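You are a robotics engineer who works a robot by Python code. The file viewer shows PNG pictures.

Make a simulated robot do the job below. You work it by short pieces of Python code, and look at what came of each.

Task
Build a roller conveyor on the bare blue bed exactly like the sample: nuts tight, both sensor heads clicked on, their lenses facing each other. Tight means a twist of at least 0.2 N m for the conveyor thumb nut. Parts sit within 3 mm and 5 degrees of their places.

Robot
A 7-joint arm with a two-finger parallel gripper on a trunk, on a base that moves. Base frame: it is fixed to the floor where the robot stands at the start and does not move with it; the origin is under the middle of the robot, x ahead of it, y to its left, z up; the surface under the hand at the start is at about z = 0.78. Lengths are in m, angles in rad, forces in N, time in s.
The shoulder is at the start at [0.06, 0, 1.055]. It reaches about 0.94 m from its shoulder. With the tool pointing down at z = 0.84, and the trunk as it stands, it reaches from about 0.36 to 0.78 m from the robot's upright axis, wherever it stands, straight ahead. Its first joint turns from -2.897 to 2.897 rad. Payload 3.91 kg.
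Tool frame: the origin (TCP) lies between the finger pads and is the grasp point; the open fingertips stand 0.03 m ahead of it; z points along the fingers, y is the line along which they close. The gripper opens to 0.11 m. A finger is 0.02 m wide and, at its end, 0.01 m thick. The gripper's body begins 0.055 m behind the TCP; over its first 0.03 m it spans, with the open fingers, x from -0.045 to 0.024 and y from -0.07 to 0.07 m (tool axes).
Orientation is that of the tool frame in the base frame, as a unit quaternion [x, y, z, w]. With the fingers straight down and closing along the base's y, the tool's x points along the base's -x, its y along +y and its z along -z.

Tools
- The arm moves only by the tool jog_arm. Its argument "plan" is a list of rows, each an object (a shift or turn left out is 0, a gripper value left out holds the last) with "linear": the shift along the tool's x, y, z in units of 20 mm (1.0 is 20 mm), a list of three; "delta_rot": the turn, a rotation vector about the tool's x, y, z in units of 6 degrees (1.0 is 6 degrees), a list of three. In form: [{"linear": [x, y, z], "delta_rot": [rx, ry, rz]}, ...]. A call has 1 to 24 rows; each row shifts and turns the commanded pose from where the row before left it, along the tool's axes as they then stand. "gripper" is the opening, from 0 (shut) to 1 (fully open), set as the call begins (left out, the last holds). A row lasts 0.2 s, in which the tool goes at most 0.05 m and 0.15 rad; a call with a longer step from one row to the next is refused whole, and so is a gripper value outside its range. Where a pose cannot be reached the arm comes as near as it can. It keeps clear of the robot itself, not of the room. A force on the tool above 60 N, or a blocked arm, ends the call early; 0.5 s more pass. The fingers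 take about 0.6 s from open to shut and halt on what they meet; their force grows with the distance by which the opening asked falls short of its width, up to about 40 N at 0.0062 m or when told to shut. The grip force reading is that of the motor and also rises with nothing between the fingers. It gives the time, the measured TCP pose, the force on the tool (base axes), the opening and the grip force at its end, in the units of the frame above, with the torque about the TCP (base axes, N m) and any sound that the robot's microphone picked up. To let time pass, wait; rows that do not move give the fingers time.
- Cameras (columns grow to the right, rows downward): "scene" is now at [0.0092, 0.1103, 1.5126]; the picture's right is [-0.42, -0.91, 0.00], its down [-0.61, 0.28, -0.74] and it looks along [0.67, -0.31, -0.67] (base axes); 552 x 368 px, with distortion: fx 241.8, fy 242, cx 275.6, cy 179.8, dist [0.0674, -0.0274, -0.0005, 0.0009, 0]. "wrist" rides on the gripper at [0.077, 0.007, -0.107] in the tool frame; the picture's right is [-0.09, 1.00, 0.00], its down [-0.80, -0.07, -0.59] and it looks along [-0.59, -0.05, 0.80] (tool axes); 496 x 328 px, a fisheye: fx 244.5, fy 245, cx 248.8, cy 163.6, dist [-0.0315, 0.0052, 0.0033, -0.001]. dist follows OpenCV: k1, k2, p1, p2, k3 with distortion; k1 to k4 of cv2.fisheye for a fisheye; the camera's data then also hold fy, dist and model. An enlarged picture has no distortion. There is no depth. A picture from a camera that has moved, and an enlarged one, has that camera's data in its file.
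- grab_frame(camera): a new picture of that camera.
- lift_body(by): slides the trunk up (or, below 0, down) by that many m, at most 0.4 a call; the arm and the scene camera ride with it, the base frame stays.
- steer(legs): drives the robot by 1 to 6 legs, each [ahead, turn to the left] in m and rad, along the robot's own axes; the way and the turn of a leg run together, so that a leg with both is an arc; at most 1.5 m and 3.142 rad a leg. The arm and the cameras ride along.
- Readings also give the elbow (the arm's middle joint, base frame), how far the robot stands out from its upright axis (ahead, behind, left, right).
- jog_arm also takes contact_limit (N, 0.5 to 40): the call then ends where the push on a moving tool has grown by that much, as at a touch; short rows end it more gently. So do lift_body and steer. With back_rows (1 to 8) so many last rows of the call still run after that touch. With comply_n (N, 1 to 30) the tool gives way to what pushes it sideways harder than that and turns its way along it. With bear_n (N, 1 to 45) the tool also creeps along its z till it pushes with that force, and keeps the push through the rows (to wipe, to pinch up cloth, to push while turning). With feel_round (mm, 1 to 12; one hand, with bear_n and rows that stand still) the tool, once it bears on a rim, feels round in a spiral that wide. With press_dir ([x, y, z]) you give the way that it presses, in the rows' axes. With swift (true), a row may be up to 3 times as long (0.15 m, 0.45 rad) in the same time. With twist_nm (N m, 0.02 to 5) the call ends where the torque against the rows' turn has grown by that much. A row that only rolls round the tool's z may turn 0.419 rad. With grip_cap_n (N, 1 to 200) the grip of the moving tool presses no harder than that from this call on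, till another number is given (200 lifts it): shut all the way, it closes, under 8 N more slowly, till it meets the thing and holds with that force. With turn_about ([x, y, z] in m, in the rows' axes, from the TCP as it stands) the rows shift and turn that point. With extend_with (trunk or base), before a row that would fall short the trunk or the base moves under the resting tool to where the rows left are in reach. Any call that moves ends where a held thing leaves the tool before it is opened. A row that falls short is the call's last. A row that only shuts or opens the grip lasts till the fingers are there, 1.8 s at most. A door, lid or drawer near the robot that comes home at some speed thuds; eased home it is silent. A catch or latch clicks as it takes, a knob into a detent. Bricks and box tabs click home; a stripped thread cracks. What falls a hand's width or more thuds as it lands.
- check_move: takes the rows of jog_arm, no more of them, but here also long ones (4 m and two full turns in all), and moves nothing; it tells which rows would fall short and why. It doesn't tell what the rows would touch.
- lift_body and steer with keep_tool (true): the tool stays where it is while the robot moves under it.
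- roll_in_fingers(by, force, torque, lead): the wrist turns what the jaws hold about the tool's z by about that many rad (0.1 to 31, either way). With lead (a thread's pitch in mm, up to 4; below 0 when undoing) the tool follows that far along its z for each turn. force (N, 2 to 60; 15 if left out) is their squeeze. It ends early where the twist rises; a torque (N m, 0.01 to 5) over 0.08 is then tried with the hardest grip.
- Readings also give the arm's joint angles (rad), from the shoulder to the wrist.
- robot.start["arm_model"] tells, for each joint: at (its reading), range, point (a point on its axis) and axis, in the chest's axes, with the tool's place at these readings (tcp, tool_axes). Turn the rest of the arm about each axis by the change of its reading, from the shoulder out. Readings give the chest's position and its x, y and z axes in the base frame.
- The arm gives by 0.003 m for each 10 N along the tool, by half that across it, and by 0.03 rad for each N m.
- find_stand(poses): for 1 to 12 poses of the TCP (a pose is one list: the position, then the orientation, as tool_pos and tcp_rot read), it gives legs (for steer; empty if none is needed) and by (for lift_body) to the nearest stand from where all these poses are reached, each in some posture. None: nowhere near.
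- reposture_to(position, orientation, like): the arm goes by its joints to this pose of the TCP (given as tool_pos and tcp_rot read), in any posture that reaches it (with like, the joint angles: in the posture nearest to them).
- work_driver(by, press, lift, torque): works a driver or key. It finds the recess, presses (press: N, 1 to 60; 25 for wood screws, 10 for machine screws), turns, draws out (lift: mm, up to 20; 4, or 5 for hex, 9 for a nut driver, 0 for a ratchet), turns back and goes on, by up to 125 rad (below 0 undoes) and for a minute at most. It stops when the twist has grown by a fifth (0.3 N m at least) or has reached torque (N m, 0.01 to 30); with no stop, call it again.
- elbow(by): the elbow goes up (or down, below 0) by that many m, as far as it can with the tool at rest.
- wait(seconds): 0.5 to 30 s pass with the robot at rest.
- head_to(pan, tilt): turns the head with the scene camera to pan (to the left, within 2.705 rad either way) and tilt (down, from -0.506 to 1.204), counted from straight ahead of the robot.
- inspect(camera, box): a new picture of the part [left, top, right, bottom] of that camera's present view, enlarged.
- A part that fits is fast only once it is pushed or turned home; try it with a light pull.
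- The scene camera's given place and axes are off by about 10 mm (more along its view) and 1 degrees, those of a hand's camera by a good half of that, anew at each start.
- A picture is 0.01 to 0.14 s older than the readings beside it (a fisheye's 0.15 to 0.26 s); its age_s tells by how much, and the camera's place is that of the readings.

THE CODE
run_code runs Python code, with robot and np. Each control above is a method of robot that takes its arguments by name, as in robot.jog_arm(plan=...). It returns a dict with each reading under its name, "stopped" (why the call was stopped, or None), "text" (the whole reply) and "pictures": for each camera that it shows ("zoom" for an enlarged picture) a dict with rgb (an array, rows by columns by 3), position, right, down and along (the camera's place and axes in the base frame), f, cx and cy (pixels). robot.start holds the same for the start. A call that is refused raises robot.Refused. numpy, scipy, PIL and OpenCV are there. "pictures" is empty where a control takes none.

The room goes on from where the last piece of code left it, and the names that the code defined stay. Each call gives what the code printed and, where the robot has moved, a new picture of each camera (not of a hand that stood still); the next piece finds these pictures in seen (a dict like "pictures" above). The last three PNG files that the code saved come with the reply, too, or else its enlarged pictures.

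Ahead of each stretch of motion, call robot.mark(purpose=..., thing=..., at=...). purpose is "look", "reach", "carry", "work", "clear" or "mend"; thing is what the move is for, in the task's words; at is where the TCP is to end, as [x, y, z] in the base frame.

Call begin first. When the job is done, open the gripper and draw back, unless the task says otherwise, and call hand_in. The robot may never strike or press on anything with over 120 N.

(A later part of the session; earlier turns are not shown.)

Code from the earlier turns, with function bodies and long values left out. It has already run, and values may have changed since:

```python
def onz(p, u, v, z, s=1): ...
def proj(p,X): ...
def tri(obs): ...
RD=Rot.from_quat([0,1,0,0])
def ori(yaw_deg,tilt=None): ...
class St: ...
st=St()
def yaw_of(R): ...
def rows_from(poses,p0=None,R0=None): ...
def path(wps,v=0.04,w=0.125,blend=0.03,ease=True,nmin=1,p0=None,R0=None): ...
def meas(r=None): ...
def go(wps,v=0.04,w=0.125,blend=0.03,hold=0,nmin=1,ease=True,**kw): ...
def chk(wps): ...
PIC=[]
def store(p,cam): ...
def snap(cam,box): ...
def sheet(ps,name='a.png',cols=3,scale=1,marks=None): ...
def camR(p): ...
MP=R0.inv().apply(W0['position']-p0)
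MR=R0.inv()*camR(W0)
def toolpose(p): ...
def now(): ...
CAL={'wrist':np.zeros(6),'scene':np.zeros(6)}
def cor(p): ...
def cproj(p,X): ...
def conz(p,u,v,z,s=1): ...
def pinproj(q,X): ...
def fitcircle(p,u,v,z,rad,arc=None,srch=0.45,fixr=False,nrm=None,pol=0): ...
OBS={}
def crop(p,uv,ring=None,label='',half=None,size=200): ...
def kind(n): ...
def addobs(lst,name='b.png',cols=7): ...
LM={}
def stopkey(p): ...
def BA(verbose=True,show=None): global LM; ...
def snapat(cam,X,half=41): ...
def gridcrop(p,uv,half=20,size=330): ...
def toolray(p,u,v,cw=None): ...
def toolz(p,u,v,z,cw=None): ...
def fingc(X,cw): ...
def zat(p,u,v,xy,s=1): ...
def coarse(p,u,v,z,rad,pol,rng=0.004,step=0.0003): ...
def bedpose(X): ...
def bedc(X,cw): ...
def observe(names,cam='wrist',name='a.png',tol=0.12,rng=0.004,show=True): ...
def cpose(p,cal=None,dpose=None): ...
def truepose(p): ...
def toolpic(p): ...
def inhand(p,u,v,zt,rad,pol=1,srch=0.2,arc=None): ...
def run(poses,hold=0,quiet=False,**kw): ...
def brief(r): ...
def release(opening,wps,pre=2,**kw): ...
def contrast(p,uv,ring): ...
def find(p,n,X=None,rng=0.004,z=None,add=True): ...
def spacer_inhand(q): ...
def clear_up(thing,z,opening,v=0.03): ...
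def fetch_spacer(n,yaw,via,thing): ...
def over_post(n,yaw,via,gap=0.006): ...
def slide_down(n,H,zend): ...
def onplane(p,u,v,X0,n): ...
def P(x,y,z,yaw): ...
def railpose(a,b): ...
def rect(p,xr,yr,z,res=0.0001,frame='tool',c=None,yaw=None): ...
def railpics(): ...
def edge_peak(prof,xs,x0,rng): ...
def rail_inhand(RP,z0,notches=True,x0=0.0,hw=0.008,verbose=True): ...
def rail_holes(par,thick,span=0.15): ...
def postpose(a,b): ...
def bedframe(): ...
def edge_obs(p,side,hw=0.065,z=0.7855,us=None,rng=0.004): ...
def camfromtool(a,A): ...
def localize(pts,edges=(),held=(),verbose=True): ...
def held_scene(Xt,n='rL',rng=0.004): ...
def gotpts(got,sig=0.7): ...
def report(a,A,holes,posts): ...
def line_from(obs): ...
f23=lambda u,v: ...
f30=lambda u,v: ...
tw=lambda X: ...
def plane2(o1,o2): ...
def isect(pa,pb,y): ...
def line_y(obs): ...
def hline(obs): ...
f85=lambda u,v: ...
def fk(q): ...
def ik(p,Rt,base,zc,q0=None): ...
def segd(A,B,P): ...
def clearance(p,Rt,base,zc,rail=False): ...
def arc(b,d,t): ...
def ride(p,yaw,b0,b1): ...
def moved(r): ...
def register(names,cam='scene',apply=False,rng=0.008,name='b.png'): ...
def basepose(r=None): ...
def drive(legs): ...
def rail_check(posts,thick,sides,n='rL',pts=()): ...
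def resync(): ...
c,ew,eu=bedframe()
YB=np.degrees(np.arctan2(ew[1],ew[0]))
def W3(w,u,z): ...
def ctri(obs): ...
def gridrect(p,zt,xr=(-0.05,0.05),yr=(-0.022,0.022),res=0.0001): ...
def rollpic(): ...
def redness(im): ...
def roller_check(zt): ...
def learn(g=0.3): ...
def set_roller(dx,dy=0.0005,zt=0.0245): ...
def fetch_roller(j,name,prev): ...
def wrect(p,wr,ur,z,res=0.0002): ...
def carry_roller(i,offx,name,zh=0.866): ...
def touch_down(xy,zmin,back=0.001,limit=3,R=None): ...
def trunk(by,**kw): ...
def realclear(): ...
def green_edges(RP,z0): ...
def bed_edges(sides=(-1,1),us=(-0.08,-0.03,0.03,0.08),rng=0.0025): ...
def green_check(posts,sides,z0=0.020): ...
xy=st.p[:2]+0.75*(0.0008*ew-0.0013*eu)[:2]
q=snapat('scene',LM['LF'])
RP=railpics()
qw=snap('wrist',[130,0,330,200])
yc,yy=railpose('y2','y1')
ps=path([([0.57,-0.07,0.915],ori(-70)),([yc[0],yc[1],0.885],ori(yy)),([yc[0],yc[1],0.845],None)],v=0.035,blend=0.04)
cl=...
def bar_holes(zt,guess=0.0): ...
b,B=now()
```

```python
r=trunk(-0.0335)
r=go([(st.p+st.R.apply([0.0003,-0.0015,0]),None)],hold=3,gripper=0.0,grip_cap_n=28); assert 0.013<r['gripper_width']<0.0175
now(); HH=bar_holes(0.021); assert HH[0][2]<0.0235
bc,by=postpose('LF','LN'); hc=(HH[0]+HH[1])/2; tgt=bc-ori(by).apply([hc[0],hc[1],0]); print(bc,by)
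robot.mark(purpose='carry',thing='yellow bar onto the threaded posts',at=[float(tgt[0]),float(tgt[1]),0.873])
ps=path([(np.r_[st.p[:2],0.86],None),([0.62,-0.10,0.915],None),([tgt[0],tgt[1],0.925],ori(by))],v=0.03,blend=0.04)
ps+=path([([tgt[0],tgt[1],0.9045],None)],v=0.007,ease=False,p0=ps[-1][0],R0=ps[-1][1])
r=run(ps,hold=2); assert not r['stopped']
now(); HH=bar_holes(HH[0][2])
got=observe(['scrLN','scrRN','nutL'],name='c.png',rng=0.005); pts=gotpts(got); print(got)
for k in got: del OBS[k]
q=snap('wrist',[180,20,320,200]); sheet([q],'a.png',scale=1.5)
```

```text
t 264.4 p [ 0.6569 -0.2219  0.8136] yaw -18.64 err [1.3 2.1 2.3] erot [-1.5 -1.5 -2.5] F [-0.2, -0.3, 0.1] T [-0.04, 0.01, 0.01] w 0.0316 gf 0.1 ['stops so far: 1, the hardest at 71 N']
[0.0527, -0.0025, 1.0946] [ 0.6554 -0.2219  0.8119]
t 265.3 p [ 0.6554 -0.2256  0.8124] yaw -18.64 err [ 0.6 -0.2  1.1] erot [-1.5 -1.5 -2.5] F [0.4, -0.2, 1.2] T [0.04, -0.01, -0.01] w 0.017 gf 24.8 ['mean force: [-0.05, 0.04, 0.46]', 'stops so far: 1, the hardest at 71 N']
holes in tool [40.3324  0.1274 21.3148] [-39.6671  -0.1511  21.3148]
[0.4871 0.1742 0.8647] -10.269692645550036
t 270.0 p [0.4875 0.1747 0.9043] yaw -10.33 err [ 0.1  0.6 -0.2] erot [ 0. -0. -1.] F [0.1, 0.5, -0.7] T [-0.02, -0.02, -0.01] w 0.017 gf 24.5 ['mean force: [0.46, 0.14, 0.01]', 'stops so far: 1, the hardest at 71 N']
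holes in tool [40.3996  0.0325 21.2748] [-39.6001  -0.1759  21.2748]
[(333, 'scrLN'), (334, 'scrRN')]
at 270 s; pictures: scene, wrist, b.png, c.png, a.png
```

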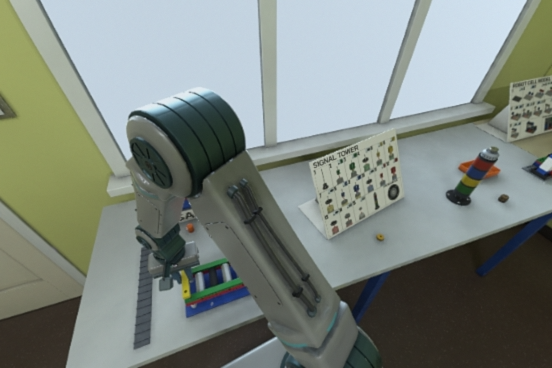

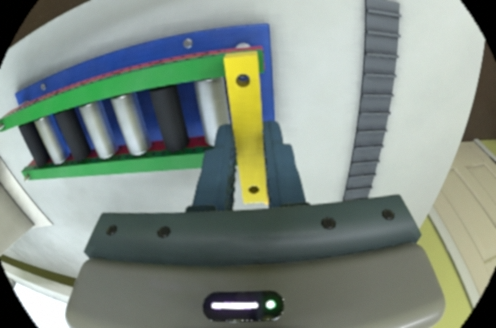

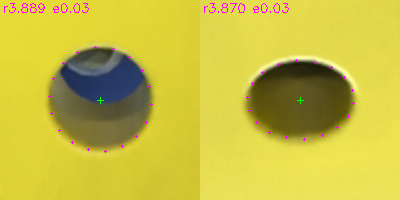

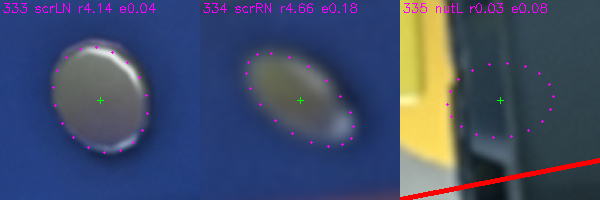

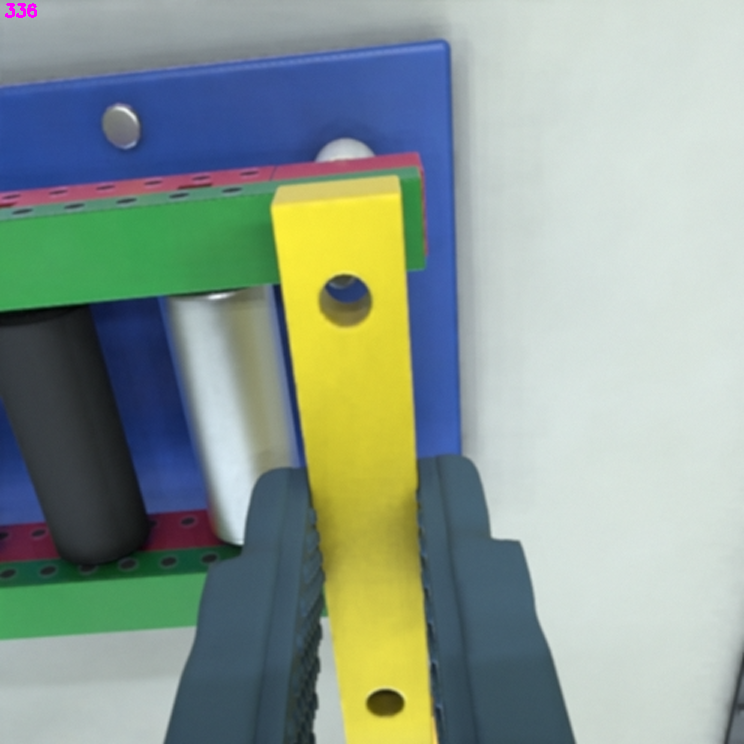

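```python
E=bed_edges(sides=(-1,),us=(0.05,0.12,0.15)); pts[1]=pts[1][:3]+(1.5,)
a,A=localize(pts,E); D=report(a,A,[h+[0,0,0.012] for h in HH],['LN','LF'])
```

```text
true-read [-0.4 -0.1 -0.4  0.2 -0.  -0.2] sd [0.23 0.3  0.74 1.85 1.92 0.61] cost 2.0 n 2 38 0 true-cmd [-0.4  1.2 -1. ] [-1.5  0.5 -2.2]
LN post-hole: across 0.66 along -1.18 dz -5.7
LF post-hole: across 0.64 along -0.80 dz -5.5
at 270 s; pictures: 829_zoom.png, 831_zoom.png, 833_zoom.png
```

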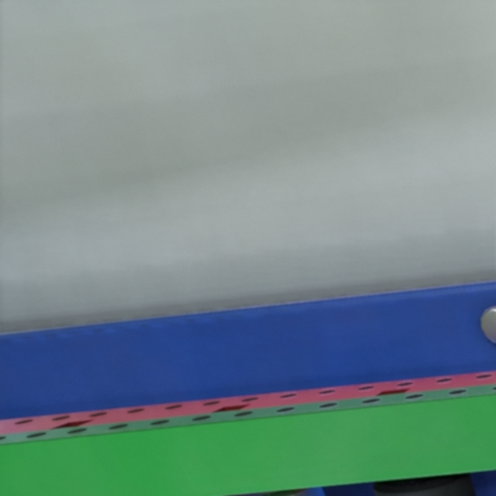

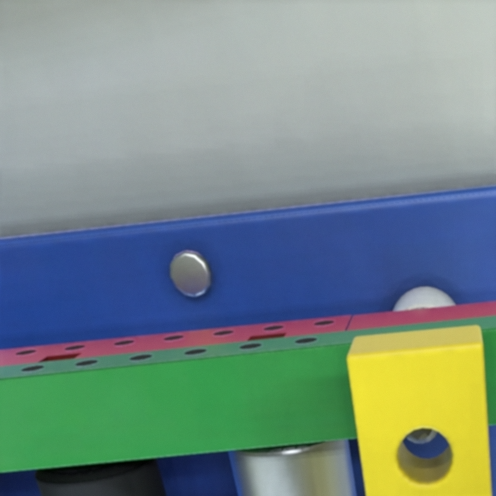

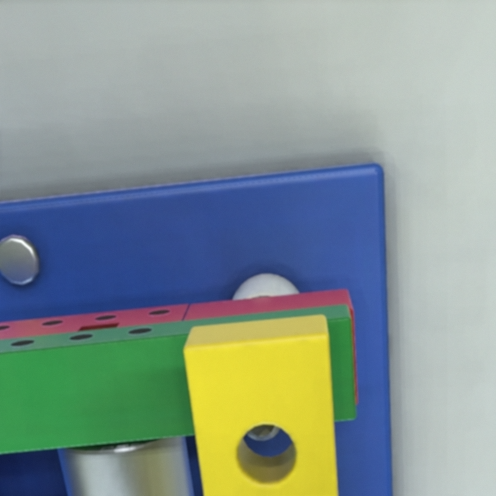

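```python
xy=st.p[:2]+0.65*(D[0]+D[1])[:2]/2
r=go([(np.r_[xy,0.9015],ori(yaw_of(st.R)+0.1)),(np.r_[xy,0.868],None)],v=0.004,blend=0,ease=False,contact_limit=5)
print(now()[0]); q=snap('wrist',[180,20,320,200]); sheet([q],'a.png',scale=1.5)
```

```text
t 271.9 p [0.4873 0.1739 0.8852] yaw -9.87 err [-0.4  0.5 -0.2] erot [-2.   0.2  5.2] F [0.0, -0.6, 0.0] T [-0.02, -0.04, -0.01] w 0.017 gf 24.1 ['stops so far: 1, the hardest at 71 N', "stopped in row 7: the force on the tool changed by as much as was asked; the commanded pose now lies on the row's line, as far along as the tool got"]
[0.4872 0.1761 0.8856]
at 272 s; pictures: scene, wrist, a.png
```

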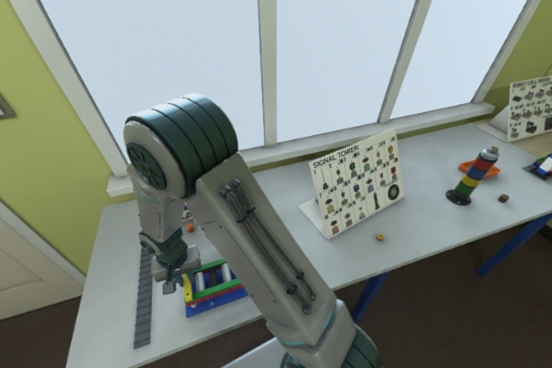

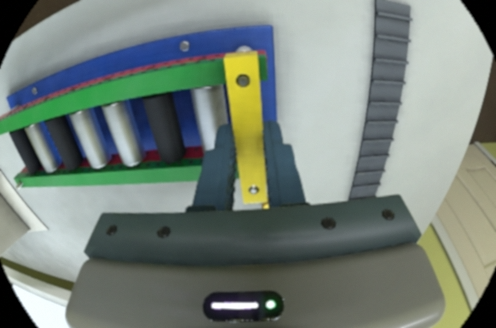

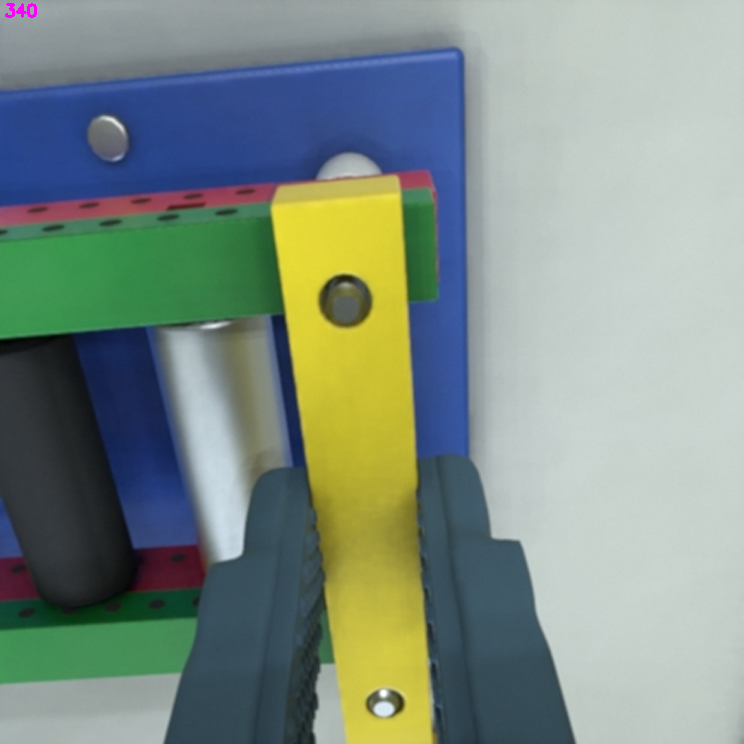

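```python
r=go([(np.r_[xy,0.868],None)],v=0.004,ease=False,contact_limit=7)
print(now()[0]); q=snap('wrist',[180,20,320,200]); s1=snap('scene',[160,250,252,311]); sheet([q,s1],'a.png',scale=1.5)
```

```text
t 273.5 p [0.4874 0.1753 0.8748] yaw -9.87 err [-0.3  1.9  0.7] erot [-2.   0.2  5.2] F [-0.6, 0.3, 1.1] T [-0.03, -0.04, -0.01] w 0.017 gf 24.7 ['stops so far: 1, the hardest at 71 N', "stopped in row 5: the force on the tool changed by as much as was asked; the commanded pose now lies on the row's line, as far along as the tool got"]
[0.4867 0.175  0.8735]
at 273 s; pictures: scene, wrist, a.png
```

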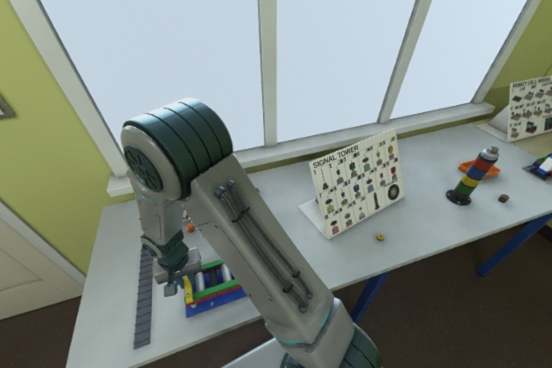

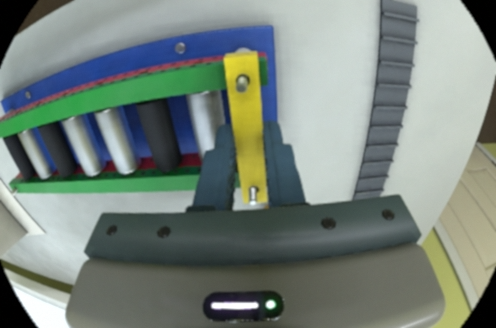

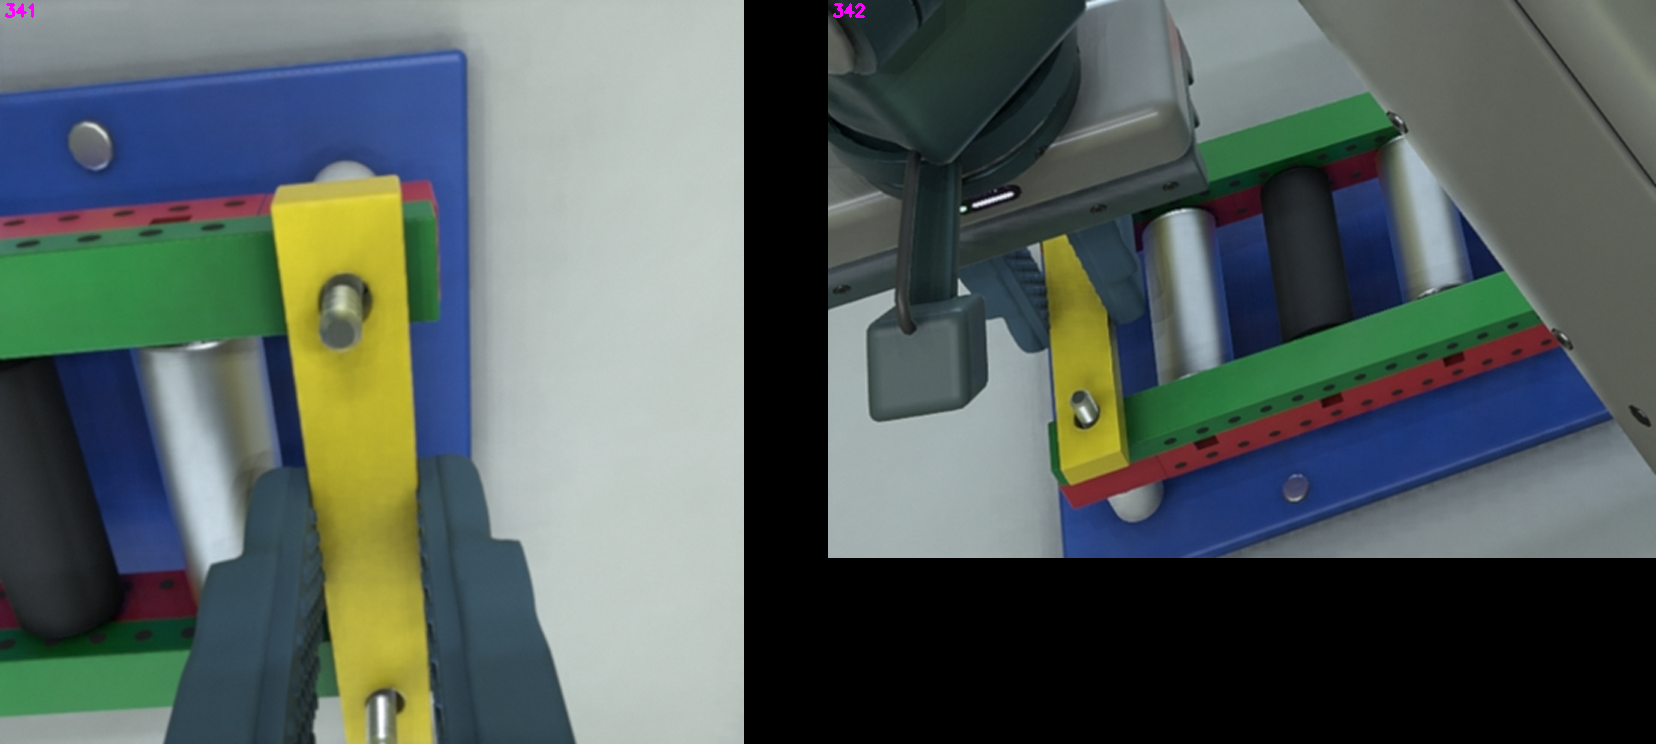

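```python
robot.mark(purpose='clear',thing='yellow bar',at=[float(st.p[0]),float(st.p[1]),0.905])
release(0.30,[(np.r_[st.p[:2],0.905],None)],v=0.025); learn(0.3)
qy=snap('wrist',[200,30,300,200]); sheet([qy],'c.png',scale=1.5)
X=LM['nutL']+[-0.0003,-0.0008,0]; robot.mark(purpose='reach',thing='first thumb nut',at=[float(X[0]),float(X[1]),0.812])
ps=path([([0.57,0.17,0.91],None),([X[0],X[1],0.885],ori(YB)),([X[0],X[1],0.845],None)],v=0.03)
r=run(ps,hold=2,gripper=0.38); learn(0.3)
def disc(zt,rad,pol,guess=(0,0),rng=0.004,box=None,srch=0.2):
    X=np.array([guess[0],guess[1],zt]); now(); u,v=proj(toolpic(dict(st.wp)),RD.apply(X)); p=snap('wrist',[u-41,v-41,u+41,v+41]); t=toolpic(p)
    uv=coarse(t,*pinproj(t,RD.apply(X))[0],-zt,rad,pol,rng); C,r_,im=inhand(p,*uv,zt,rad,pol,srch); return C,r_,im,p
b,B=now(); C,r_,im,p=disc(b[2]-0.7922,0.0033,1); print(b,C,r_); sheet([p,im])
```

```text
t 275.0 p [0.4867 0.1738 0.9046] yaw -9.87 err [-1.   0.4 -0.4] erot [-2.   0.2  5.2] F [0.6, 0.5, 0.5] T [-0.01, 0.03, -0.01] w 0.0328 gf 0.0 ['stops so far: 1, the hardest at 71 N']
t 277.0 p [0.6316 0.1674 0.8416] yaw -10.21 err [ 3.5  0.7 -3.4] erot [-3.8  2.4  1.5] F [0.4, -0.6, -0.2] T [0.02, -0.05, 0.01] w 0.0421 gf 0.1 ['mean force: [0.22, 0.23, -0.39]', 'stops so far: 1, the hardest at 71 N']
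[0.6308 0.1667 0.842 ] [ 0.0029 -0.0004  0.0498] 0.0033469308729603083
at 277 s; pictures: scene, wrist, c.png, a.png
```

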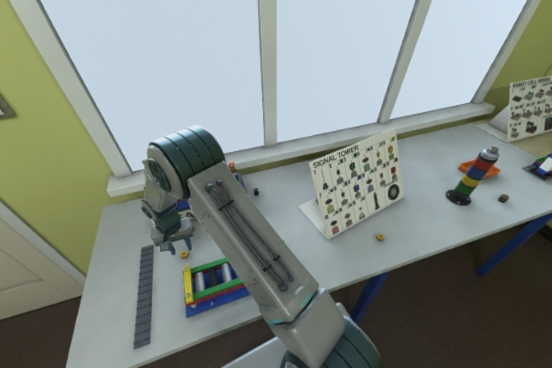

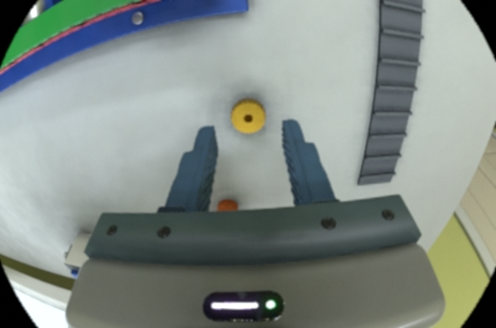

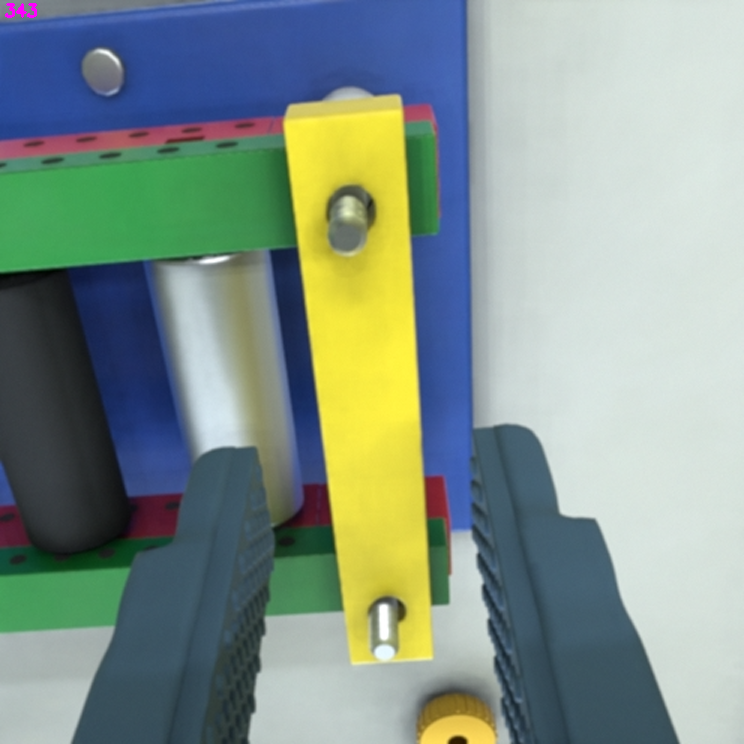

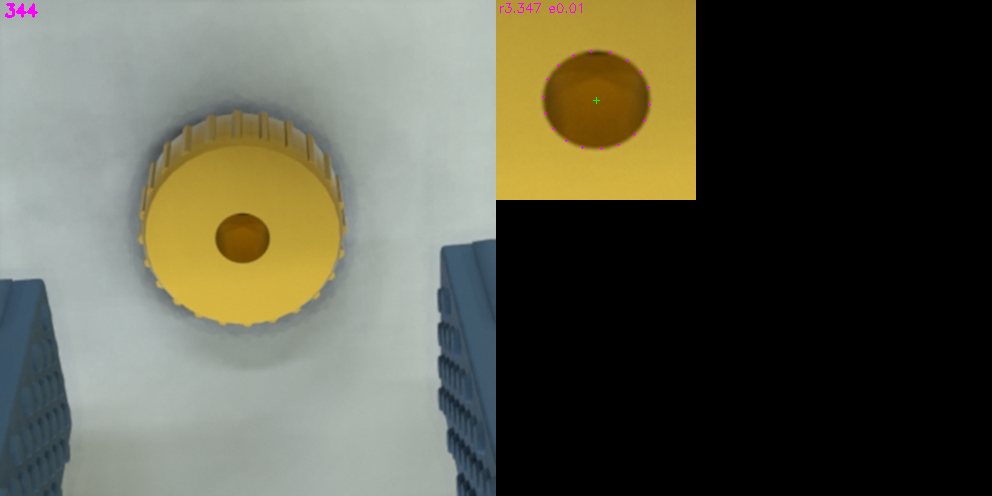

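```python
xy=st.p[:2]+0.7*st.R.apply([C[0],C[1],0])[:2]
r=go([(np.r_[xy,0.828],None),(np.r_[xy,0.8135],None)],v=0.008,blend=0,ease=False,hold=2)
b,B=now(); zt=(b[2]+meas()[0][2])/2-0.7922; C,r_,im,p=disc(zt,0.0033,1); print(b,C,r_)
C2,r2,im2=inhand(p,*pinproj(toolpic(p),RD.apply(C))[0],zt,0.012,0,0.06,arc=None); print(C2,r2)
p344=PIC[344]; print(inhand(p344,243,238,0.0498,0.012,0,0.06)[:2])
sheet([p,im,im2])
```

```text
t 278.5 p [0.6269 0.168  0.8156] yaw -10.21 err [-0.1  1.1  2.1] erot [-2.9  1.3  1.5] F [0.2, 0.3, -0.2] T [0.0, 0.02, 0.0] w 0.0421 gf 0.0 ['mean force: [0.1, -0.12, 0.04]', 'stops so far: 1, the hardest at 71 N']
[0.6272 0.1675 0.8148] [-0.0028 -0.0005  0.023 ] 0.003388786971010891
[-0.0029 -0.0005  0.023 ] 0.012110008427905914
(array([ 0.0028, -0.0004,  0.0498]), np.float64(0.011961272345530025))
at 279 s; pictures: scene, wrist, a.png
```

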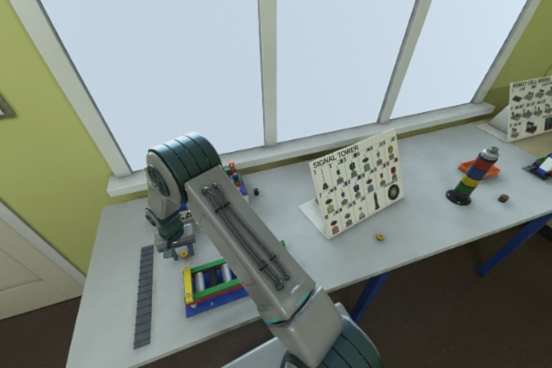

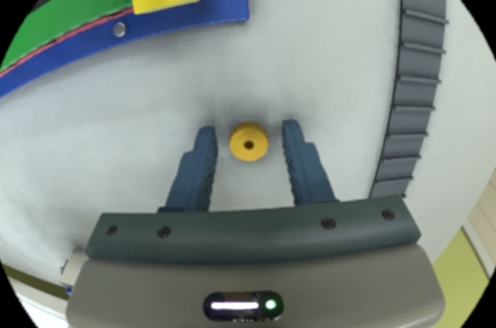

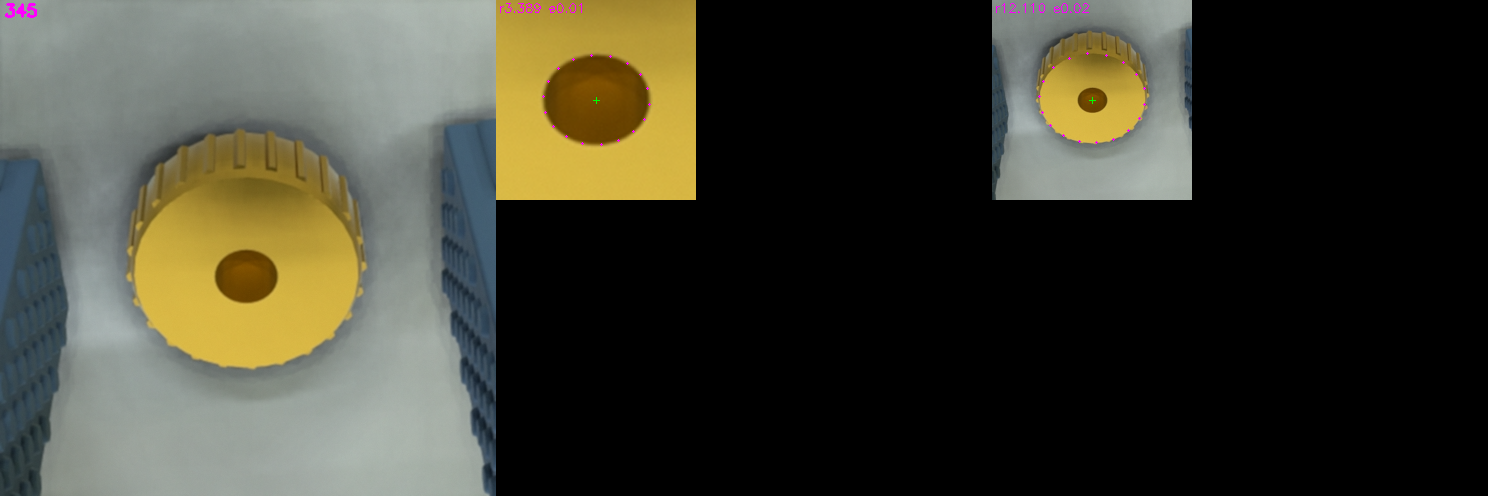

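```python
r=go([(st.p+st.R.apply([-0.0011,-0.0003,0.0015]),None)],hold=1)
r=go([(st.p,None)],hold=3,gripper=0.0,grip_cap_n=25); assert 0.021<r['gripper_width']<0.027
def nut_inhand(zt=0.0205,guess=(0,0)):
    C,r_,im,p=disc(zt,0.00335,1,guess); C2,r2,im2=inhand(p,*pinproj(toolpic(p),RD.apply(C))[0],zt,0.012,0,0.05)
    o=MP+MR.apply(CAL['wrist'][:3]); k=0.5*(0.003357/r_+0.012/r2); H=o+(C-o)*k; print('nut in tool',H*1000,r_,r2); sheet([p,im,im2]); return H
H=nut_inhand()
```

```text
t 279.1 p [0.6289 0.1661 0.8138] yaw -10.21 err [ 0.8 -0.3  1.8] erot [-2.8  3.3  1.5] F [-0.7, 0.4, -0.5] T [0.03, 0.0, -0.01] w 0.0421 gf 0.1 ['stops so far: 1, the hardest at 71 N']
t 280.8 p [0.6287 0.1658 0.8136] yaw -10.21 err [ 0.6 -0.6  1.6] erot [-2.8  3.3  1.5] F [0.4, 0.1, 1.1] T [-0.03, 0.0, 0.0] w 0.0233 gf 23.0 ['mean force: [0.01, 0.24, 0.24]', 'stops so far: 1, the hardest at 71 N']
nut in tool [-0.7698 -0.0182 20.1444] 0.0033636284165920807 0.012043032026300183
at 281 s; pictures: scene, wrist, a.png
```

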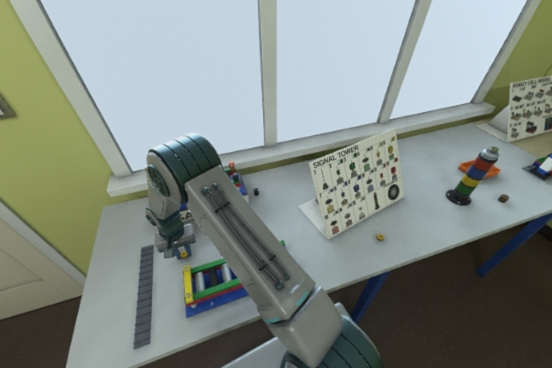

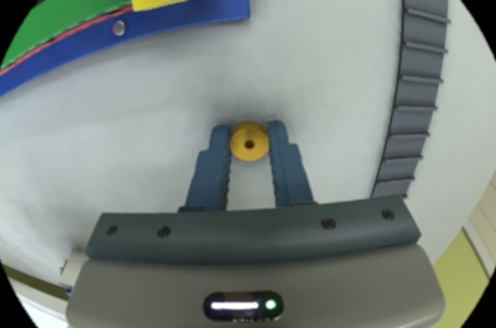

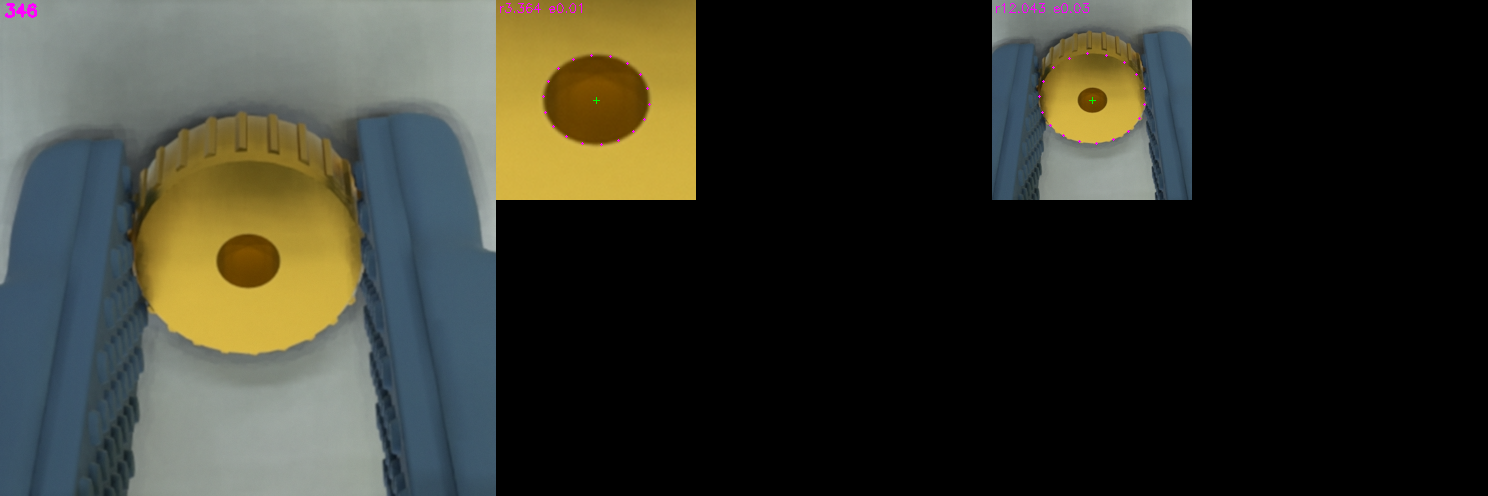

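```python
def over(n,H,zbot,yaw,via,gap=0.006):
    tgt=LM[n]-ori(yaw).apply([H[0],H[1],0]); z=LM[n][2]+zbot+gap
    ps=path(via+[([tgt[0],tgt[1],z+0.016],ori(yaw))],v=0.03,blend=0.03)
    ps+=path([([tgt[0],tgt[1],z],None)],v=0.006,ease=False,p0=ps[-1][0],R0=ps[-1][1])
    return run(ps,hold=2)
def where(names,us=(0.05,0.12,0.15)):
    got=observe(names,name='c.png',rng=0.005); pts=[(PIC[i],OBS[(i,n)],LM[n],0.7 if PIC[i]['f']>800 else 1.2) for i,n in got]; print(got)
    for k in got: del OBS[k]
    return localize(pts,bed_edges(sides=(-1,),us=us))
robot.mark(purpose='carry',thing='first thumb nut onto the far threaded post',at=[float(LM['LF'][0]),float(LM['LF'][1]),0.899])
r=over('LF',H,0.0341,YB,[(np.r_[st.p[:2],0.92],None)]); assert not r['stopped']
H=nut_inhand(H[2],H[:2])
a,A=where(['LN','scrLN','scrRN']); D=report(a,A,[H+[0,0,0.014]],['LF'])
```

```text
t 283.6 p [0.5241 0.1687 0.9055] yaw -10.21 err [-1.6  1.5  0.7] erot [-4.   0.4  1.5] F [-0.6, 0.1, 0.3] T [-0.02, 0.01, -0.02] w 0.0233 gf 23.6 ['mean force: [-0.08, -0.13, -0.46]', 'stops so far: 1, the hardest at 71 N']
nut in tool [-0.8989 -0.0465 20.3702] 0.003351453317006922 0.011977547774908247
[(348, 'LN'), (349, 'scrLN'), (350, 'scrRN')]
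true-read [ 0.8 -3.8 -0.2 13.3 10.6 -0.7] sd [0.16 0.24 0.81 4.06 2.01 0.95] cost 42.8 n 3 15 0 true-cmd [-0.8 -2.2  0.7] [12.8 11.3 -3.4]
LF post-hole: across 0.70 along 2.01 dz -6.5
at 284 s; pictures: scene, wrist, a.png, c.png
```

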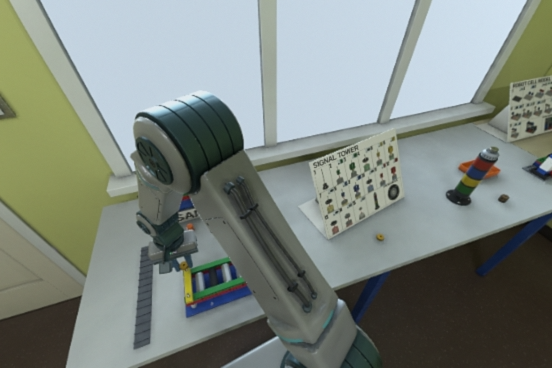

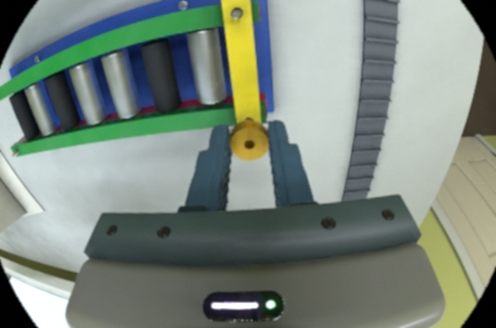

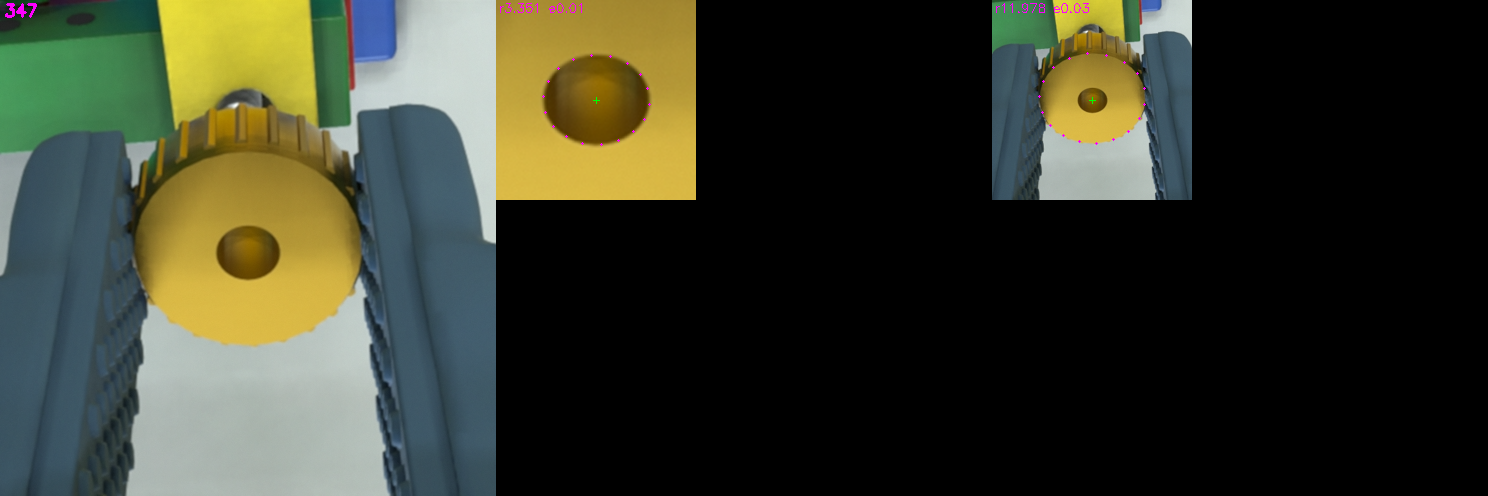

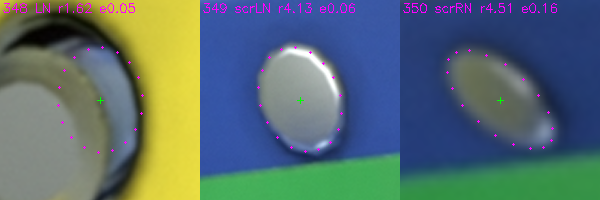

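```python
def refit_tip(n,a,A,rad=0.00205):
    p=snapat('wrist',LM[n]); o,R=camfromtool(a,A); Y=R.inv().apply(LM[n]-o); uv=np.array([p['cx'],p['cy']])+p['f']*Y[:2]/Y[2]
    uv=coarse(p,*uv,LM[n][2],rad,0,0.0009,0.00015); uv,r_,C,ring,e=fitcircle(p,*uv,LM[n][2],rad,srch=0.2); return (p,uv,LM[n],0.8),crop(p,uv,ring,'%s r%.2f'%(n,r_*1000))
def where(names,tips=(),us=(0.05,0.12,0.15)):
    got=observe(names,name='c.png',rng=0.005); pts=[(PIC[i],OBS[(i,n)],LM[n],0.7 if PIC[i]['f']>800 else 1.2) for i,n in got]; print(got)
    for k in got: del OBS[k]
    E=bed_edges(sides=(-1,),us=us); a,A=localize(pts,E); ims=[]
    for n in tips:
        pt,im=refit_tip(n,a,A); pts.append(pt); ims.append(im)
    if tips: a,A=localize(pts,E); sheet(ims,'b.png')
    return a,A
a,A=where(['scrLN','scrRN'],['LN']); D=report(a,A,[H+[0,0,0.014]],['LF'])
```

```text
[(354, 'scrLN'), (355, 'scrRN')]
true-read [-0.3 -0.2  0.2 -0.7  0.3  1.4] sd [0.26 0.3  0.68 1.85 1.9  0.81] cost 1.1 n 2 16 0 true-cmd [-1.9  1.4  1.2] [-1.2  1.  -1.4]
true-read [-0.5  0.5  0.3 -4.3 -1.3  2.1] sd [0.12 0.16 0.7  2.14 1.41 0.77] cost 4.4 n 3 16 0 true-cmd [-2.1  2.1  1.3] [-4.8 -0.7 -0.7]
LF post-hole: across 2.24 along -1.47 dz -7.0
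at 284 s; pictures: c.png, b.png
```

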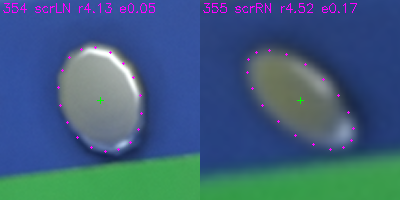

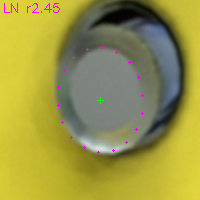

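```python
xy=st.p[:2]+(0.0010*ew-0.0007*eu)[:2]
r=go([(np.r_[xy,st.p[2]-0.003],None)],v=0.003,ease=False,hold=2)
a,A=where(['scrLN','scrRN']); D=report(a,A,[H+[0,0,0.014]],['LF'])
```

```text
t 284.6 p [0.526  0.1665 0.9028] yaw -10.21 err [-0.5  0.2  1. ] erot [-4.   0.4  1.5] F [-0.2, 1.2, -0.8] T [0.0, -0.01, 0.02] w 0.0233 gf 23.1 ['mean force: [0.05, 0.3, -0.03]', 'stops so far: 1, the hardest at 71 N']
[(360, 'scrLN'), (361, 'scrRN')]
true-read [-0.7  0.3 -0.2  0.3  0.2  0.9] sd [0.26 0.29 0.67 1.79 1.9  0.86] cost 1.4 n 2 15 0 true-cmd [-1.6  1.3  1.3] [-2.6  0.3 -0.8]
LF post-hole: across 0.69 along -0.12 dz -4.0
at 285 s; pictures: scene, wrist, c.png
```

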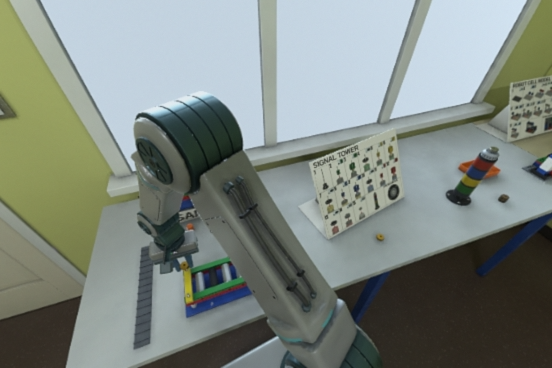

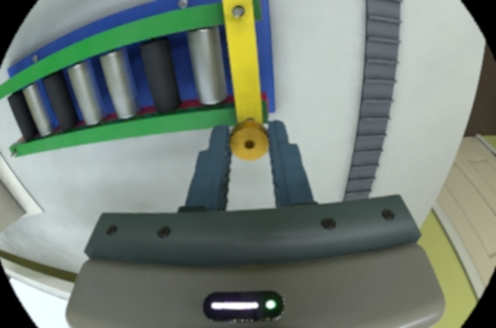

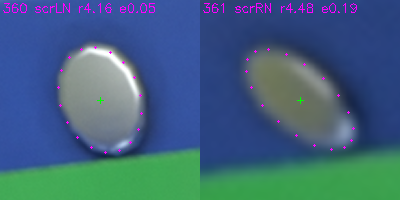

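```python
xy=st.p[:2]+(0.0004*ew)[:2]
r=go([(np.r_[xy,st.p[2]-0.002],None),(np.r_[xy,0.886],None)],v=0.002,blend=0,ease=False,contact_limit=4)
a,A=where(['scrLN','scrRN']); D=report(a,A,[H+[0,0,0.014]],['LF'])
H2=nut_inhand(H[2],H[:2]); print(st.last['text'])
```

```text
t 286.8 p [0.5267 0.1682 0.8924] yaw -10.21 err [-0.2  1.9  0.8] erot [-1.6  4.2  1.5] F [-3.4, 1.0, 0.5] T [0.01, 0.04, 0.06] w 0.0233 gf 23.0 ['stops so far: 1, the hardest at 71 N', "stopped in row 8: the force on the tool changed by as much as was asked; the commanded pose now lies on the row's line, as far along as the tool got"]
[(365, 'scrLN'), (366, 'scrRN')]
true-read [-0.3 -0.2 -0.4  0.4 -0.3  1. ] sd [0.24 0.32 0.68 1.81 1.9  1.62] cost 1.0 n 2 4 0 true-cmd [-0.8  1.1 -0.4] [-0.9  4.7  0.3]
LF post-hole: across -0.42 along -0.13 dz 7.9
nut in tool [-0.685  -0.0465 20.6116] 0.003353710238169258 0.011966653311142727
time_s: 286.8
tool_pos: [0.5267, 0.1682, 0.8924]
tcp_rot: [0.089, 0.996, -0.001, -0.002]
ft_force: [-3.4, 1.0, 0.5]
torque: [0.01, 0.04, 0.06]
gripper_width: 0.0233
gripper_force: 23.0
joint angles: [-0.417, 0.611, 0.07, 2.03, -0.084, 0.508, 0.654]
elbow: [0.3463, 0.0815, 1.3848]
joints allow a turn about the tool's z of: [3.316, -4.538]
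trunk travel left (down, up): [-0.54, 0.07]
robot x, y, heading: [0.0551, -0.0073, -0.076]
stands out: [0.52, 0.256, 0.264, 0.258]
chest position: [0.0524, -0.0022, 1.0945]
chest axes: [[0.9972, -0.0747, 0.0002], [0.0747, 0.9972, -0.0002], [-0.0002, 0.0002, 1.0]]
head pan, tilt: [-0.435, 0.74]
stops so far: 1, the hardest at 71 N
stopped in row 8: the force on the tool changed by as much as was asked; the commanded pose now lies on the row's line, as far along as the tool got
at 287 s; pictures: scene, wrist, c.png, a.png
```

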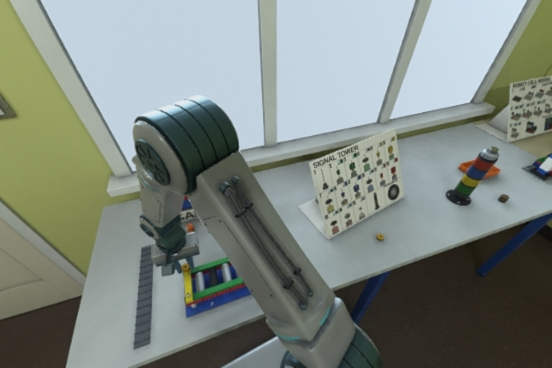

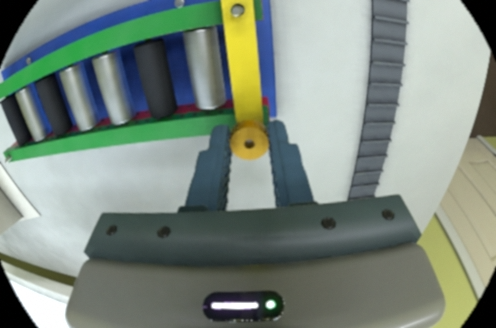

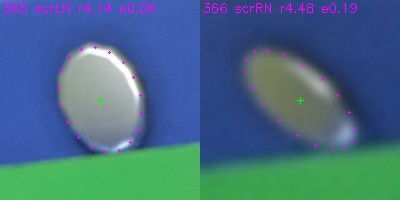

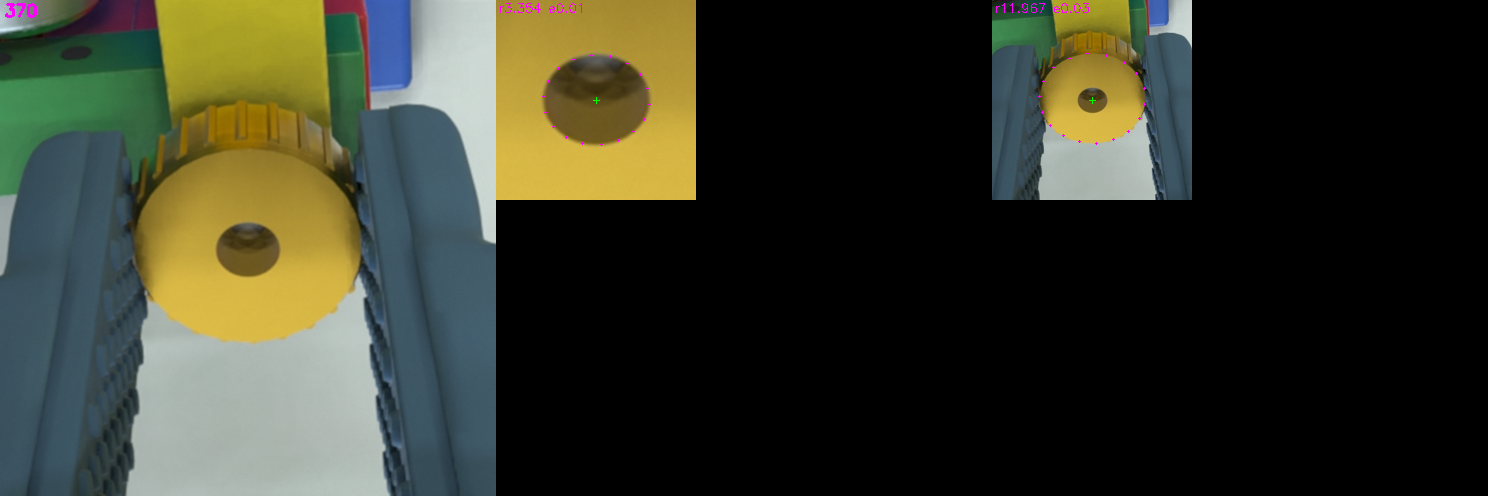

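```python
xy=xy+[-0.0005,0.0001]
r=go([(np.r_[xy,st.p[2]-0.001],None),(np.r_[xy,0.885],None)],v=0.0015,blend=0,ease=False,contact_limit=4)
a,A=where(['scrLN','scrRN']); D=report(a,A,[H+[0,0,0.014]],['LF'])
H2=nut_inhand(H[2],H[:2])
```

```text
t 287.9 p [0.5267 0.1682 0.8924] yaw -10.21 err [-0.1  1.9  1.1] erot [-2.   0.2  1.5] F [-1.2, 1.3, 1.2] T [0.05, 0.01, -0.01] w 0.0233 gf 23.2 ['stops so far: 1, the hardest at 71 N', "stopped in row 3: the force on the tool changed by as much as was asked; the commanded pose now lies on the row's line, as far along as the tool got"]
[(371, 'scrLN'), (372, 'scrRN')]
true-read [-0.4 -0.2 -0.5  0.4 -0.3  0.9] sd [0.25 0.3  0.69 1.81 1.91 1.24] cost 1.3 n 2 9 0 true-cmd [-0.8  1.  -0.2] [-1.1  2.6 -0.2]
LF post-hole: across -0.40 along -0.12 dz 8.0
nut in tool [-0.7266 -0.0473 20.6575] 0.003352288432614337 0.011963169628906211
at 288 s; pictures: scene, wrist, c.png, a.png
```

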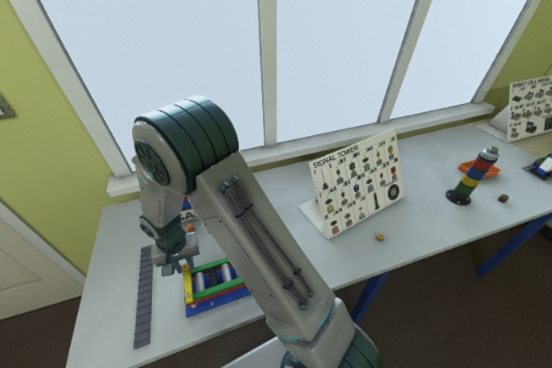

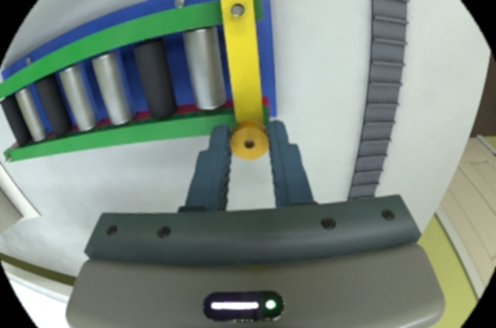

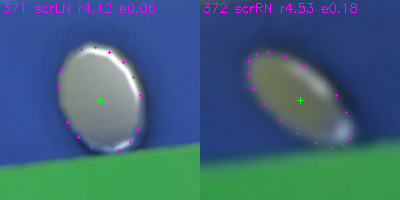

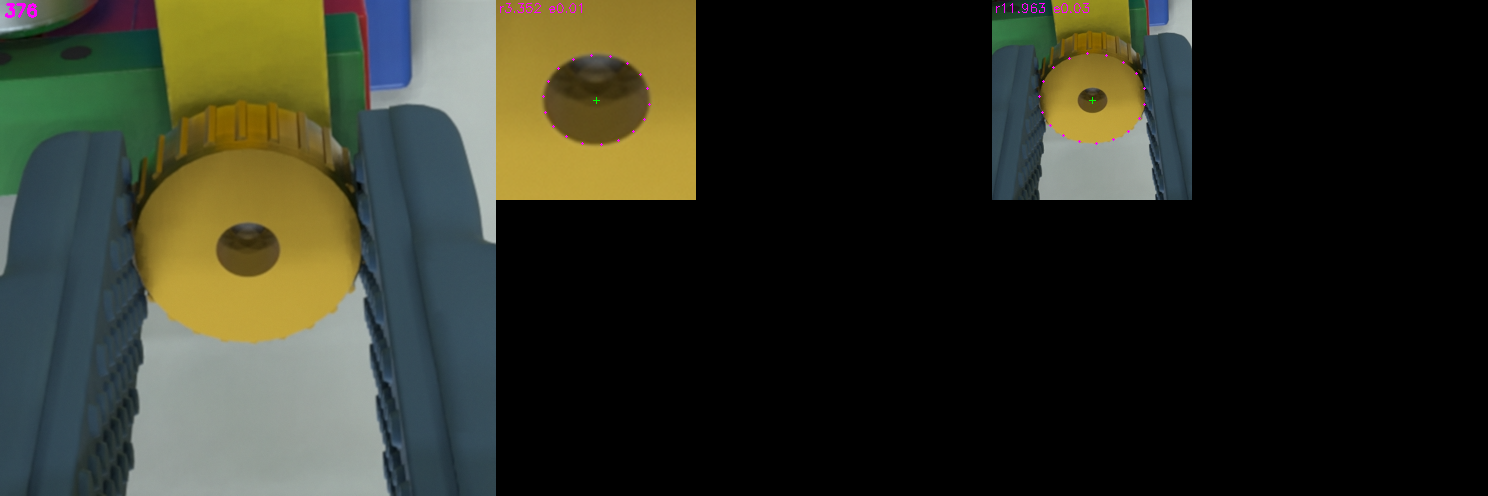

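```python
robot.mark(purpose='work',thing='first thumb nut',at=[float(st.p[0]),float(st.p[1]),0.887])
def roll(**kw):
    r=robot.roll_in_fingers(**kw); st.last=r; st.log.append({k:v for k,v in r.items() if k!='pictures'}); resync(); brief(r); return r
r=roll(by=6.3,force=15,lead=1.0); print(r['text'])
```

```text
t 313.1 p [0.5276 0.1676 0.8903] yaw -11.82 err [ 1.2 -0.1  0.3] erot [-0.1 -1.  -0.2] F [-0.6, 0.2, 0.2] T [-0.02, -0.03, -0.02] w 0.0376 gf 0.0 ['mean force: [-0.14, 0.12, 0.08]', 'stops so far: 1, the hardest at 71 N', 'fingers rolled: 6.301', 'strokes: 4']
time_s: 313.1
tool_pos: [0.5276, 0.1676, 0.8903]
tcp_rot: [0.103, 0.995, -0.001, 0.005]
ft_force: [-0.6, 0.2, 0.2]
mean force: [-0.14, 0.12, 0.08]
torque: [-0.02, -0.03, -0.02]
gripper_width: 0.0376
gripper_force: 0.0
joint angles: [-0.471, 0.607, 0.007, 2.037, -0.024, 0.489, 0.63]
elbow: [0.3424, 0.0863, 1.3867]
trunk travel left (down, up): [-0.54, 0.07]
robot x, y, heading: [0.0551, -0.0073, -0.076]
stands out: [0.517, 0.256, 0.265, 0.258]
chest position: [0.0527, -0.0023, 1.0946]
chest axes: [[0.9972, -0.0749, -0.0001], [0.0749, 0.9972, -0.0002], [0.0001, 0.0002, 1.0]]
head pan, tilt: [-0.435, 0.74]
stops so far: 1, the hardest at 71 N
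fingers rolled: 6.301
strokes: 4
at 313 s; pictures: scene, wrist
```

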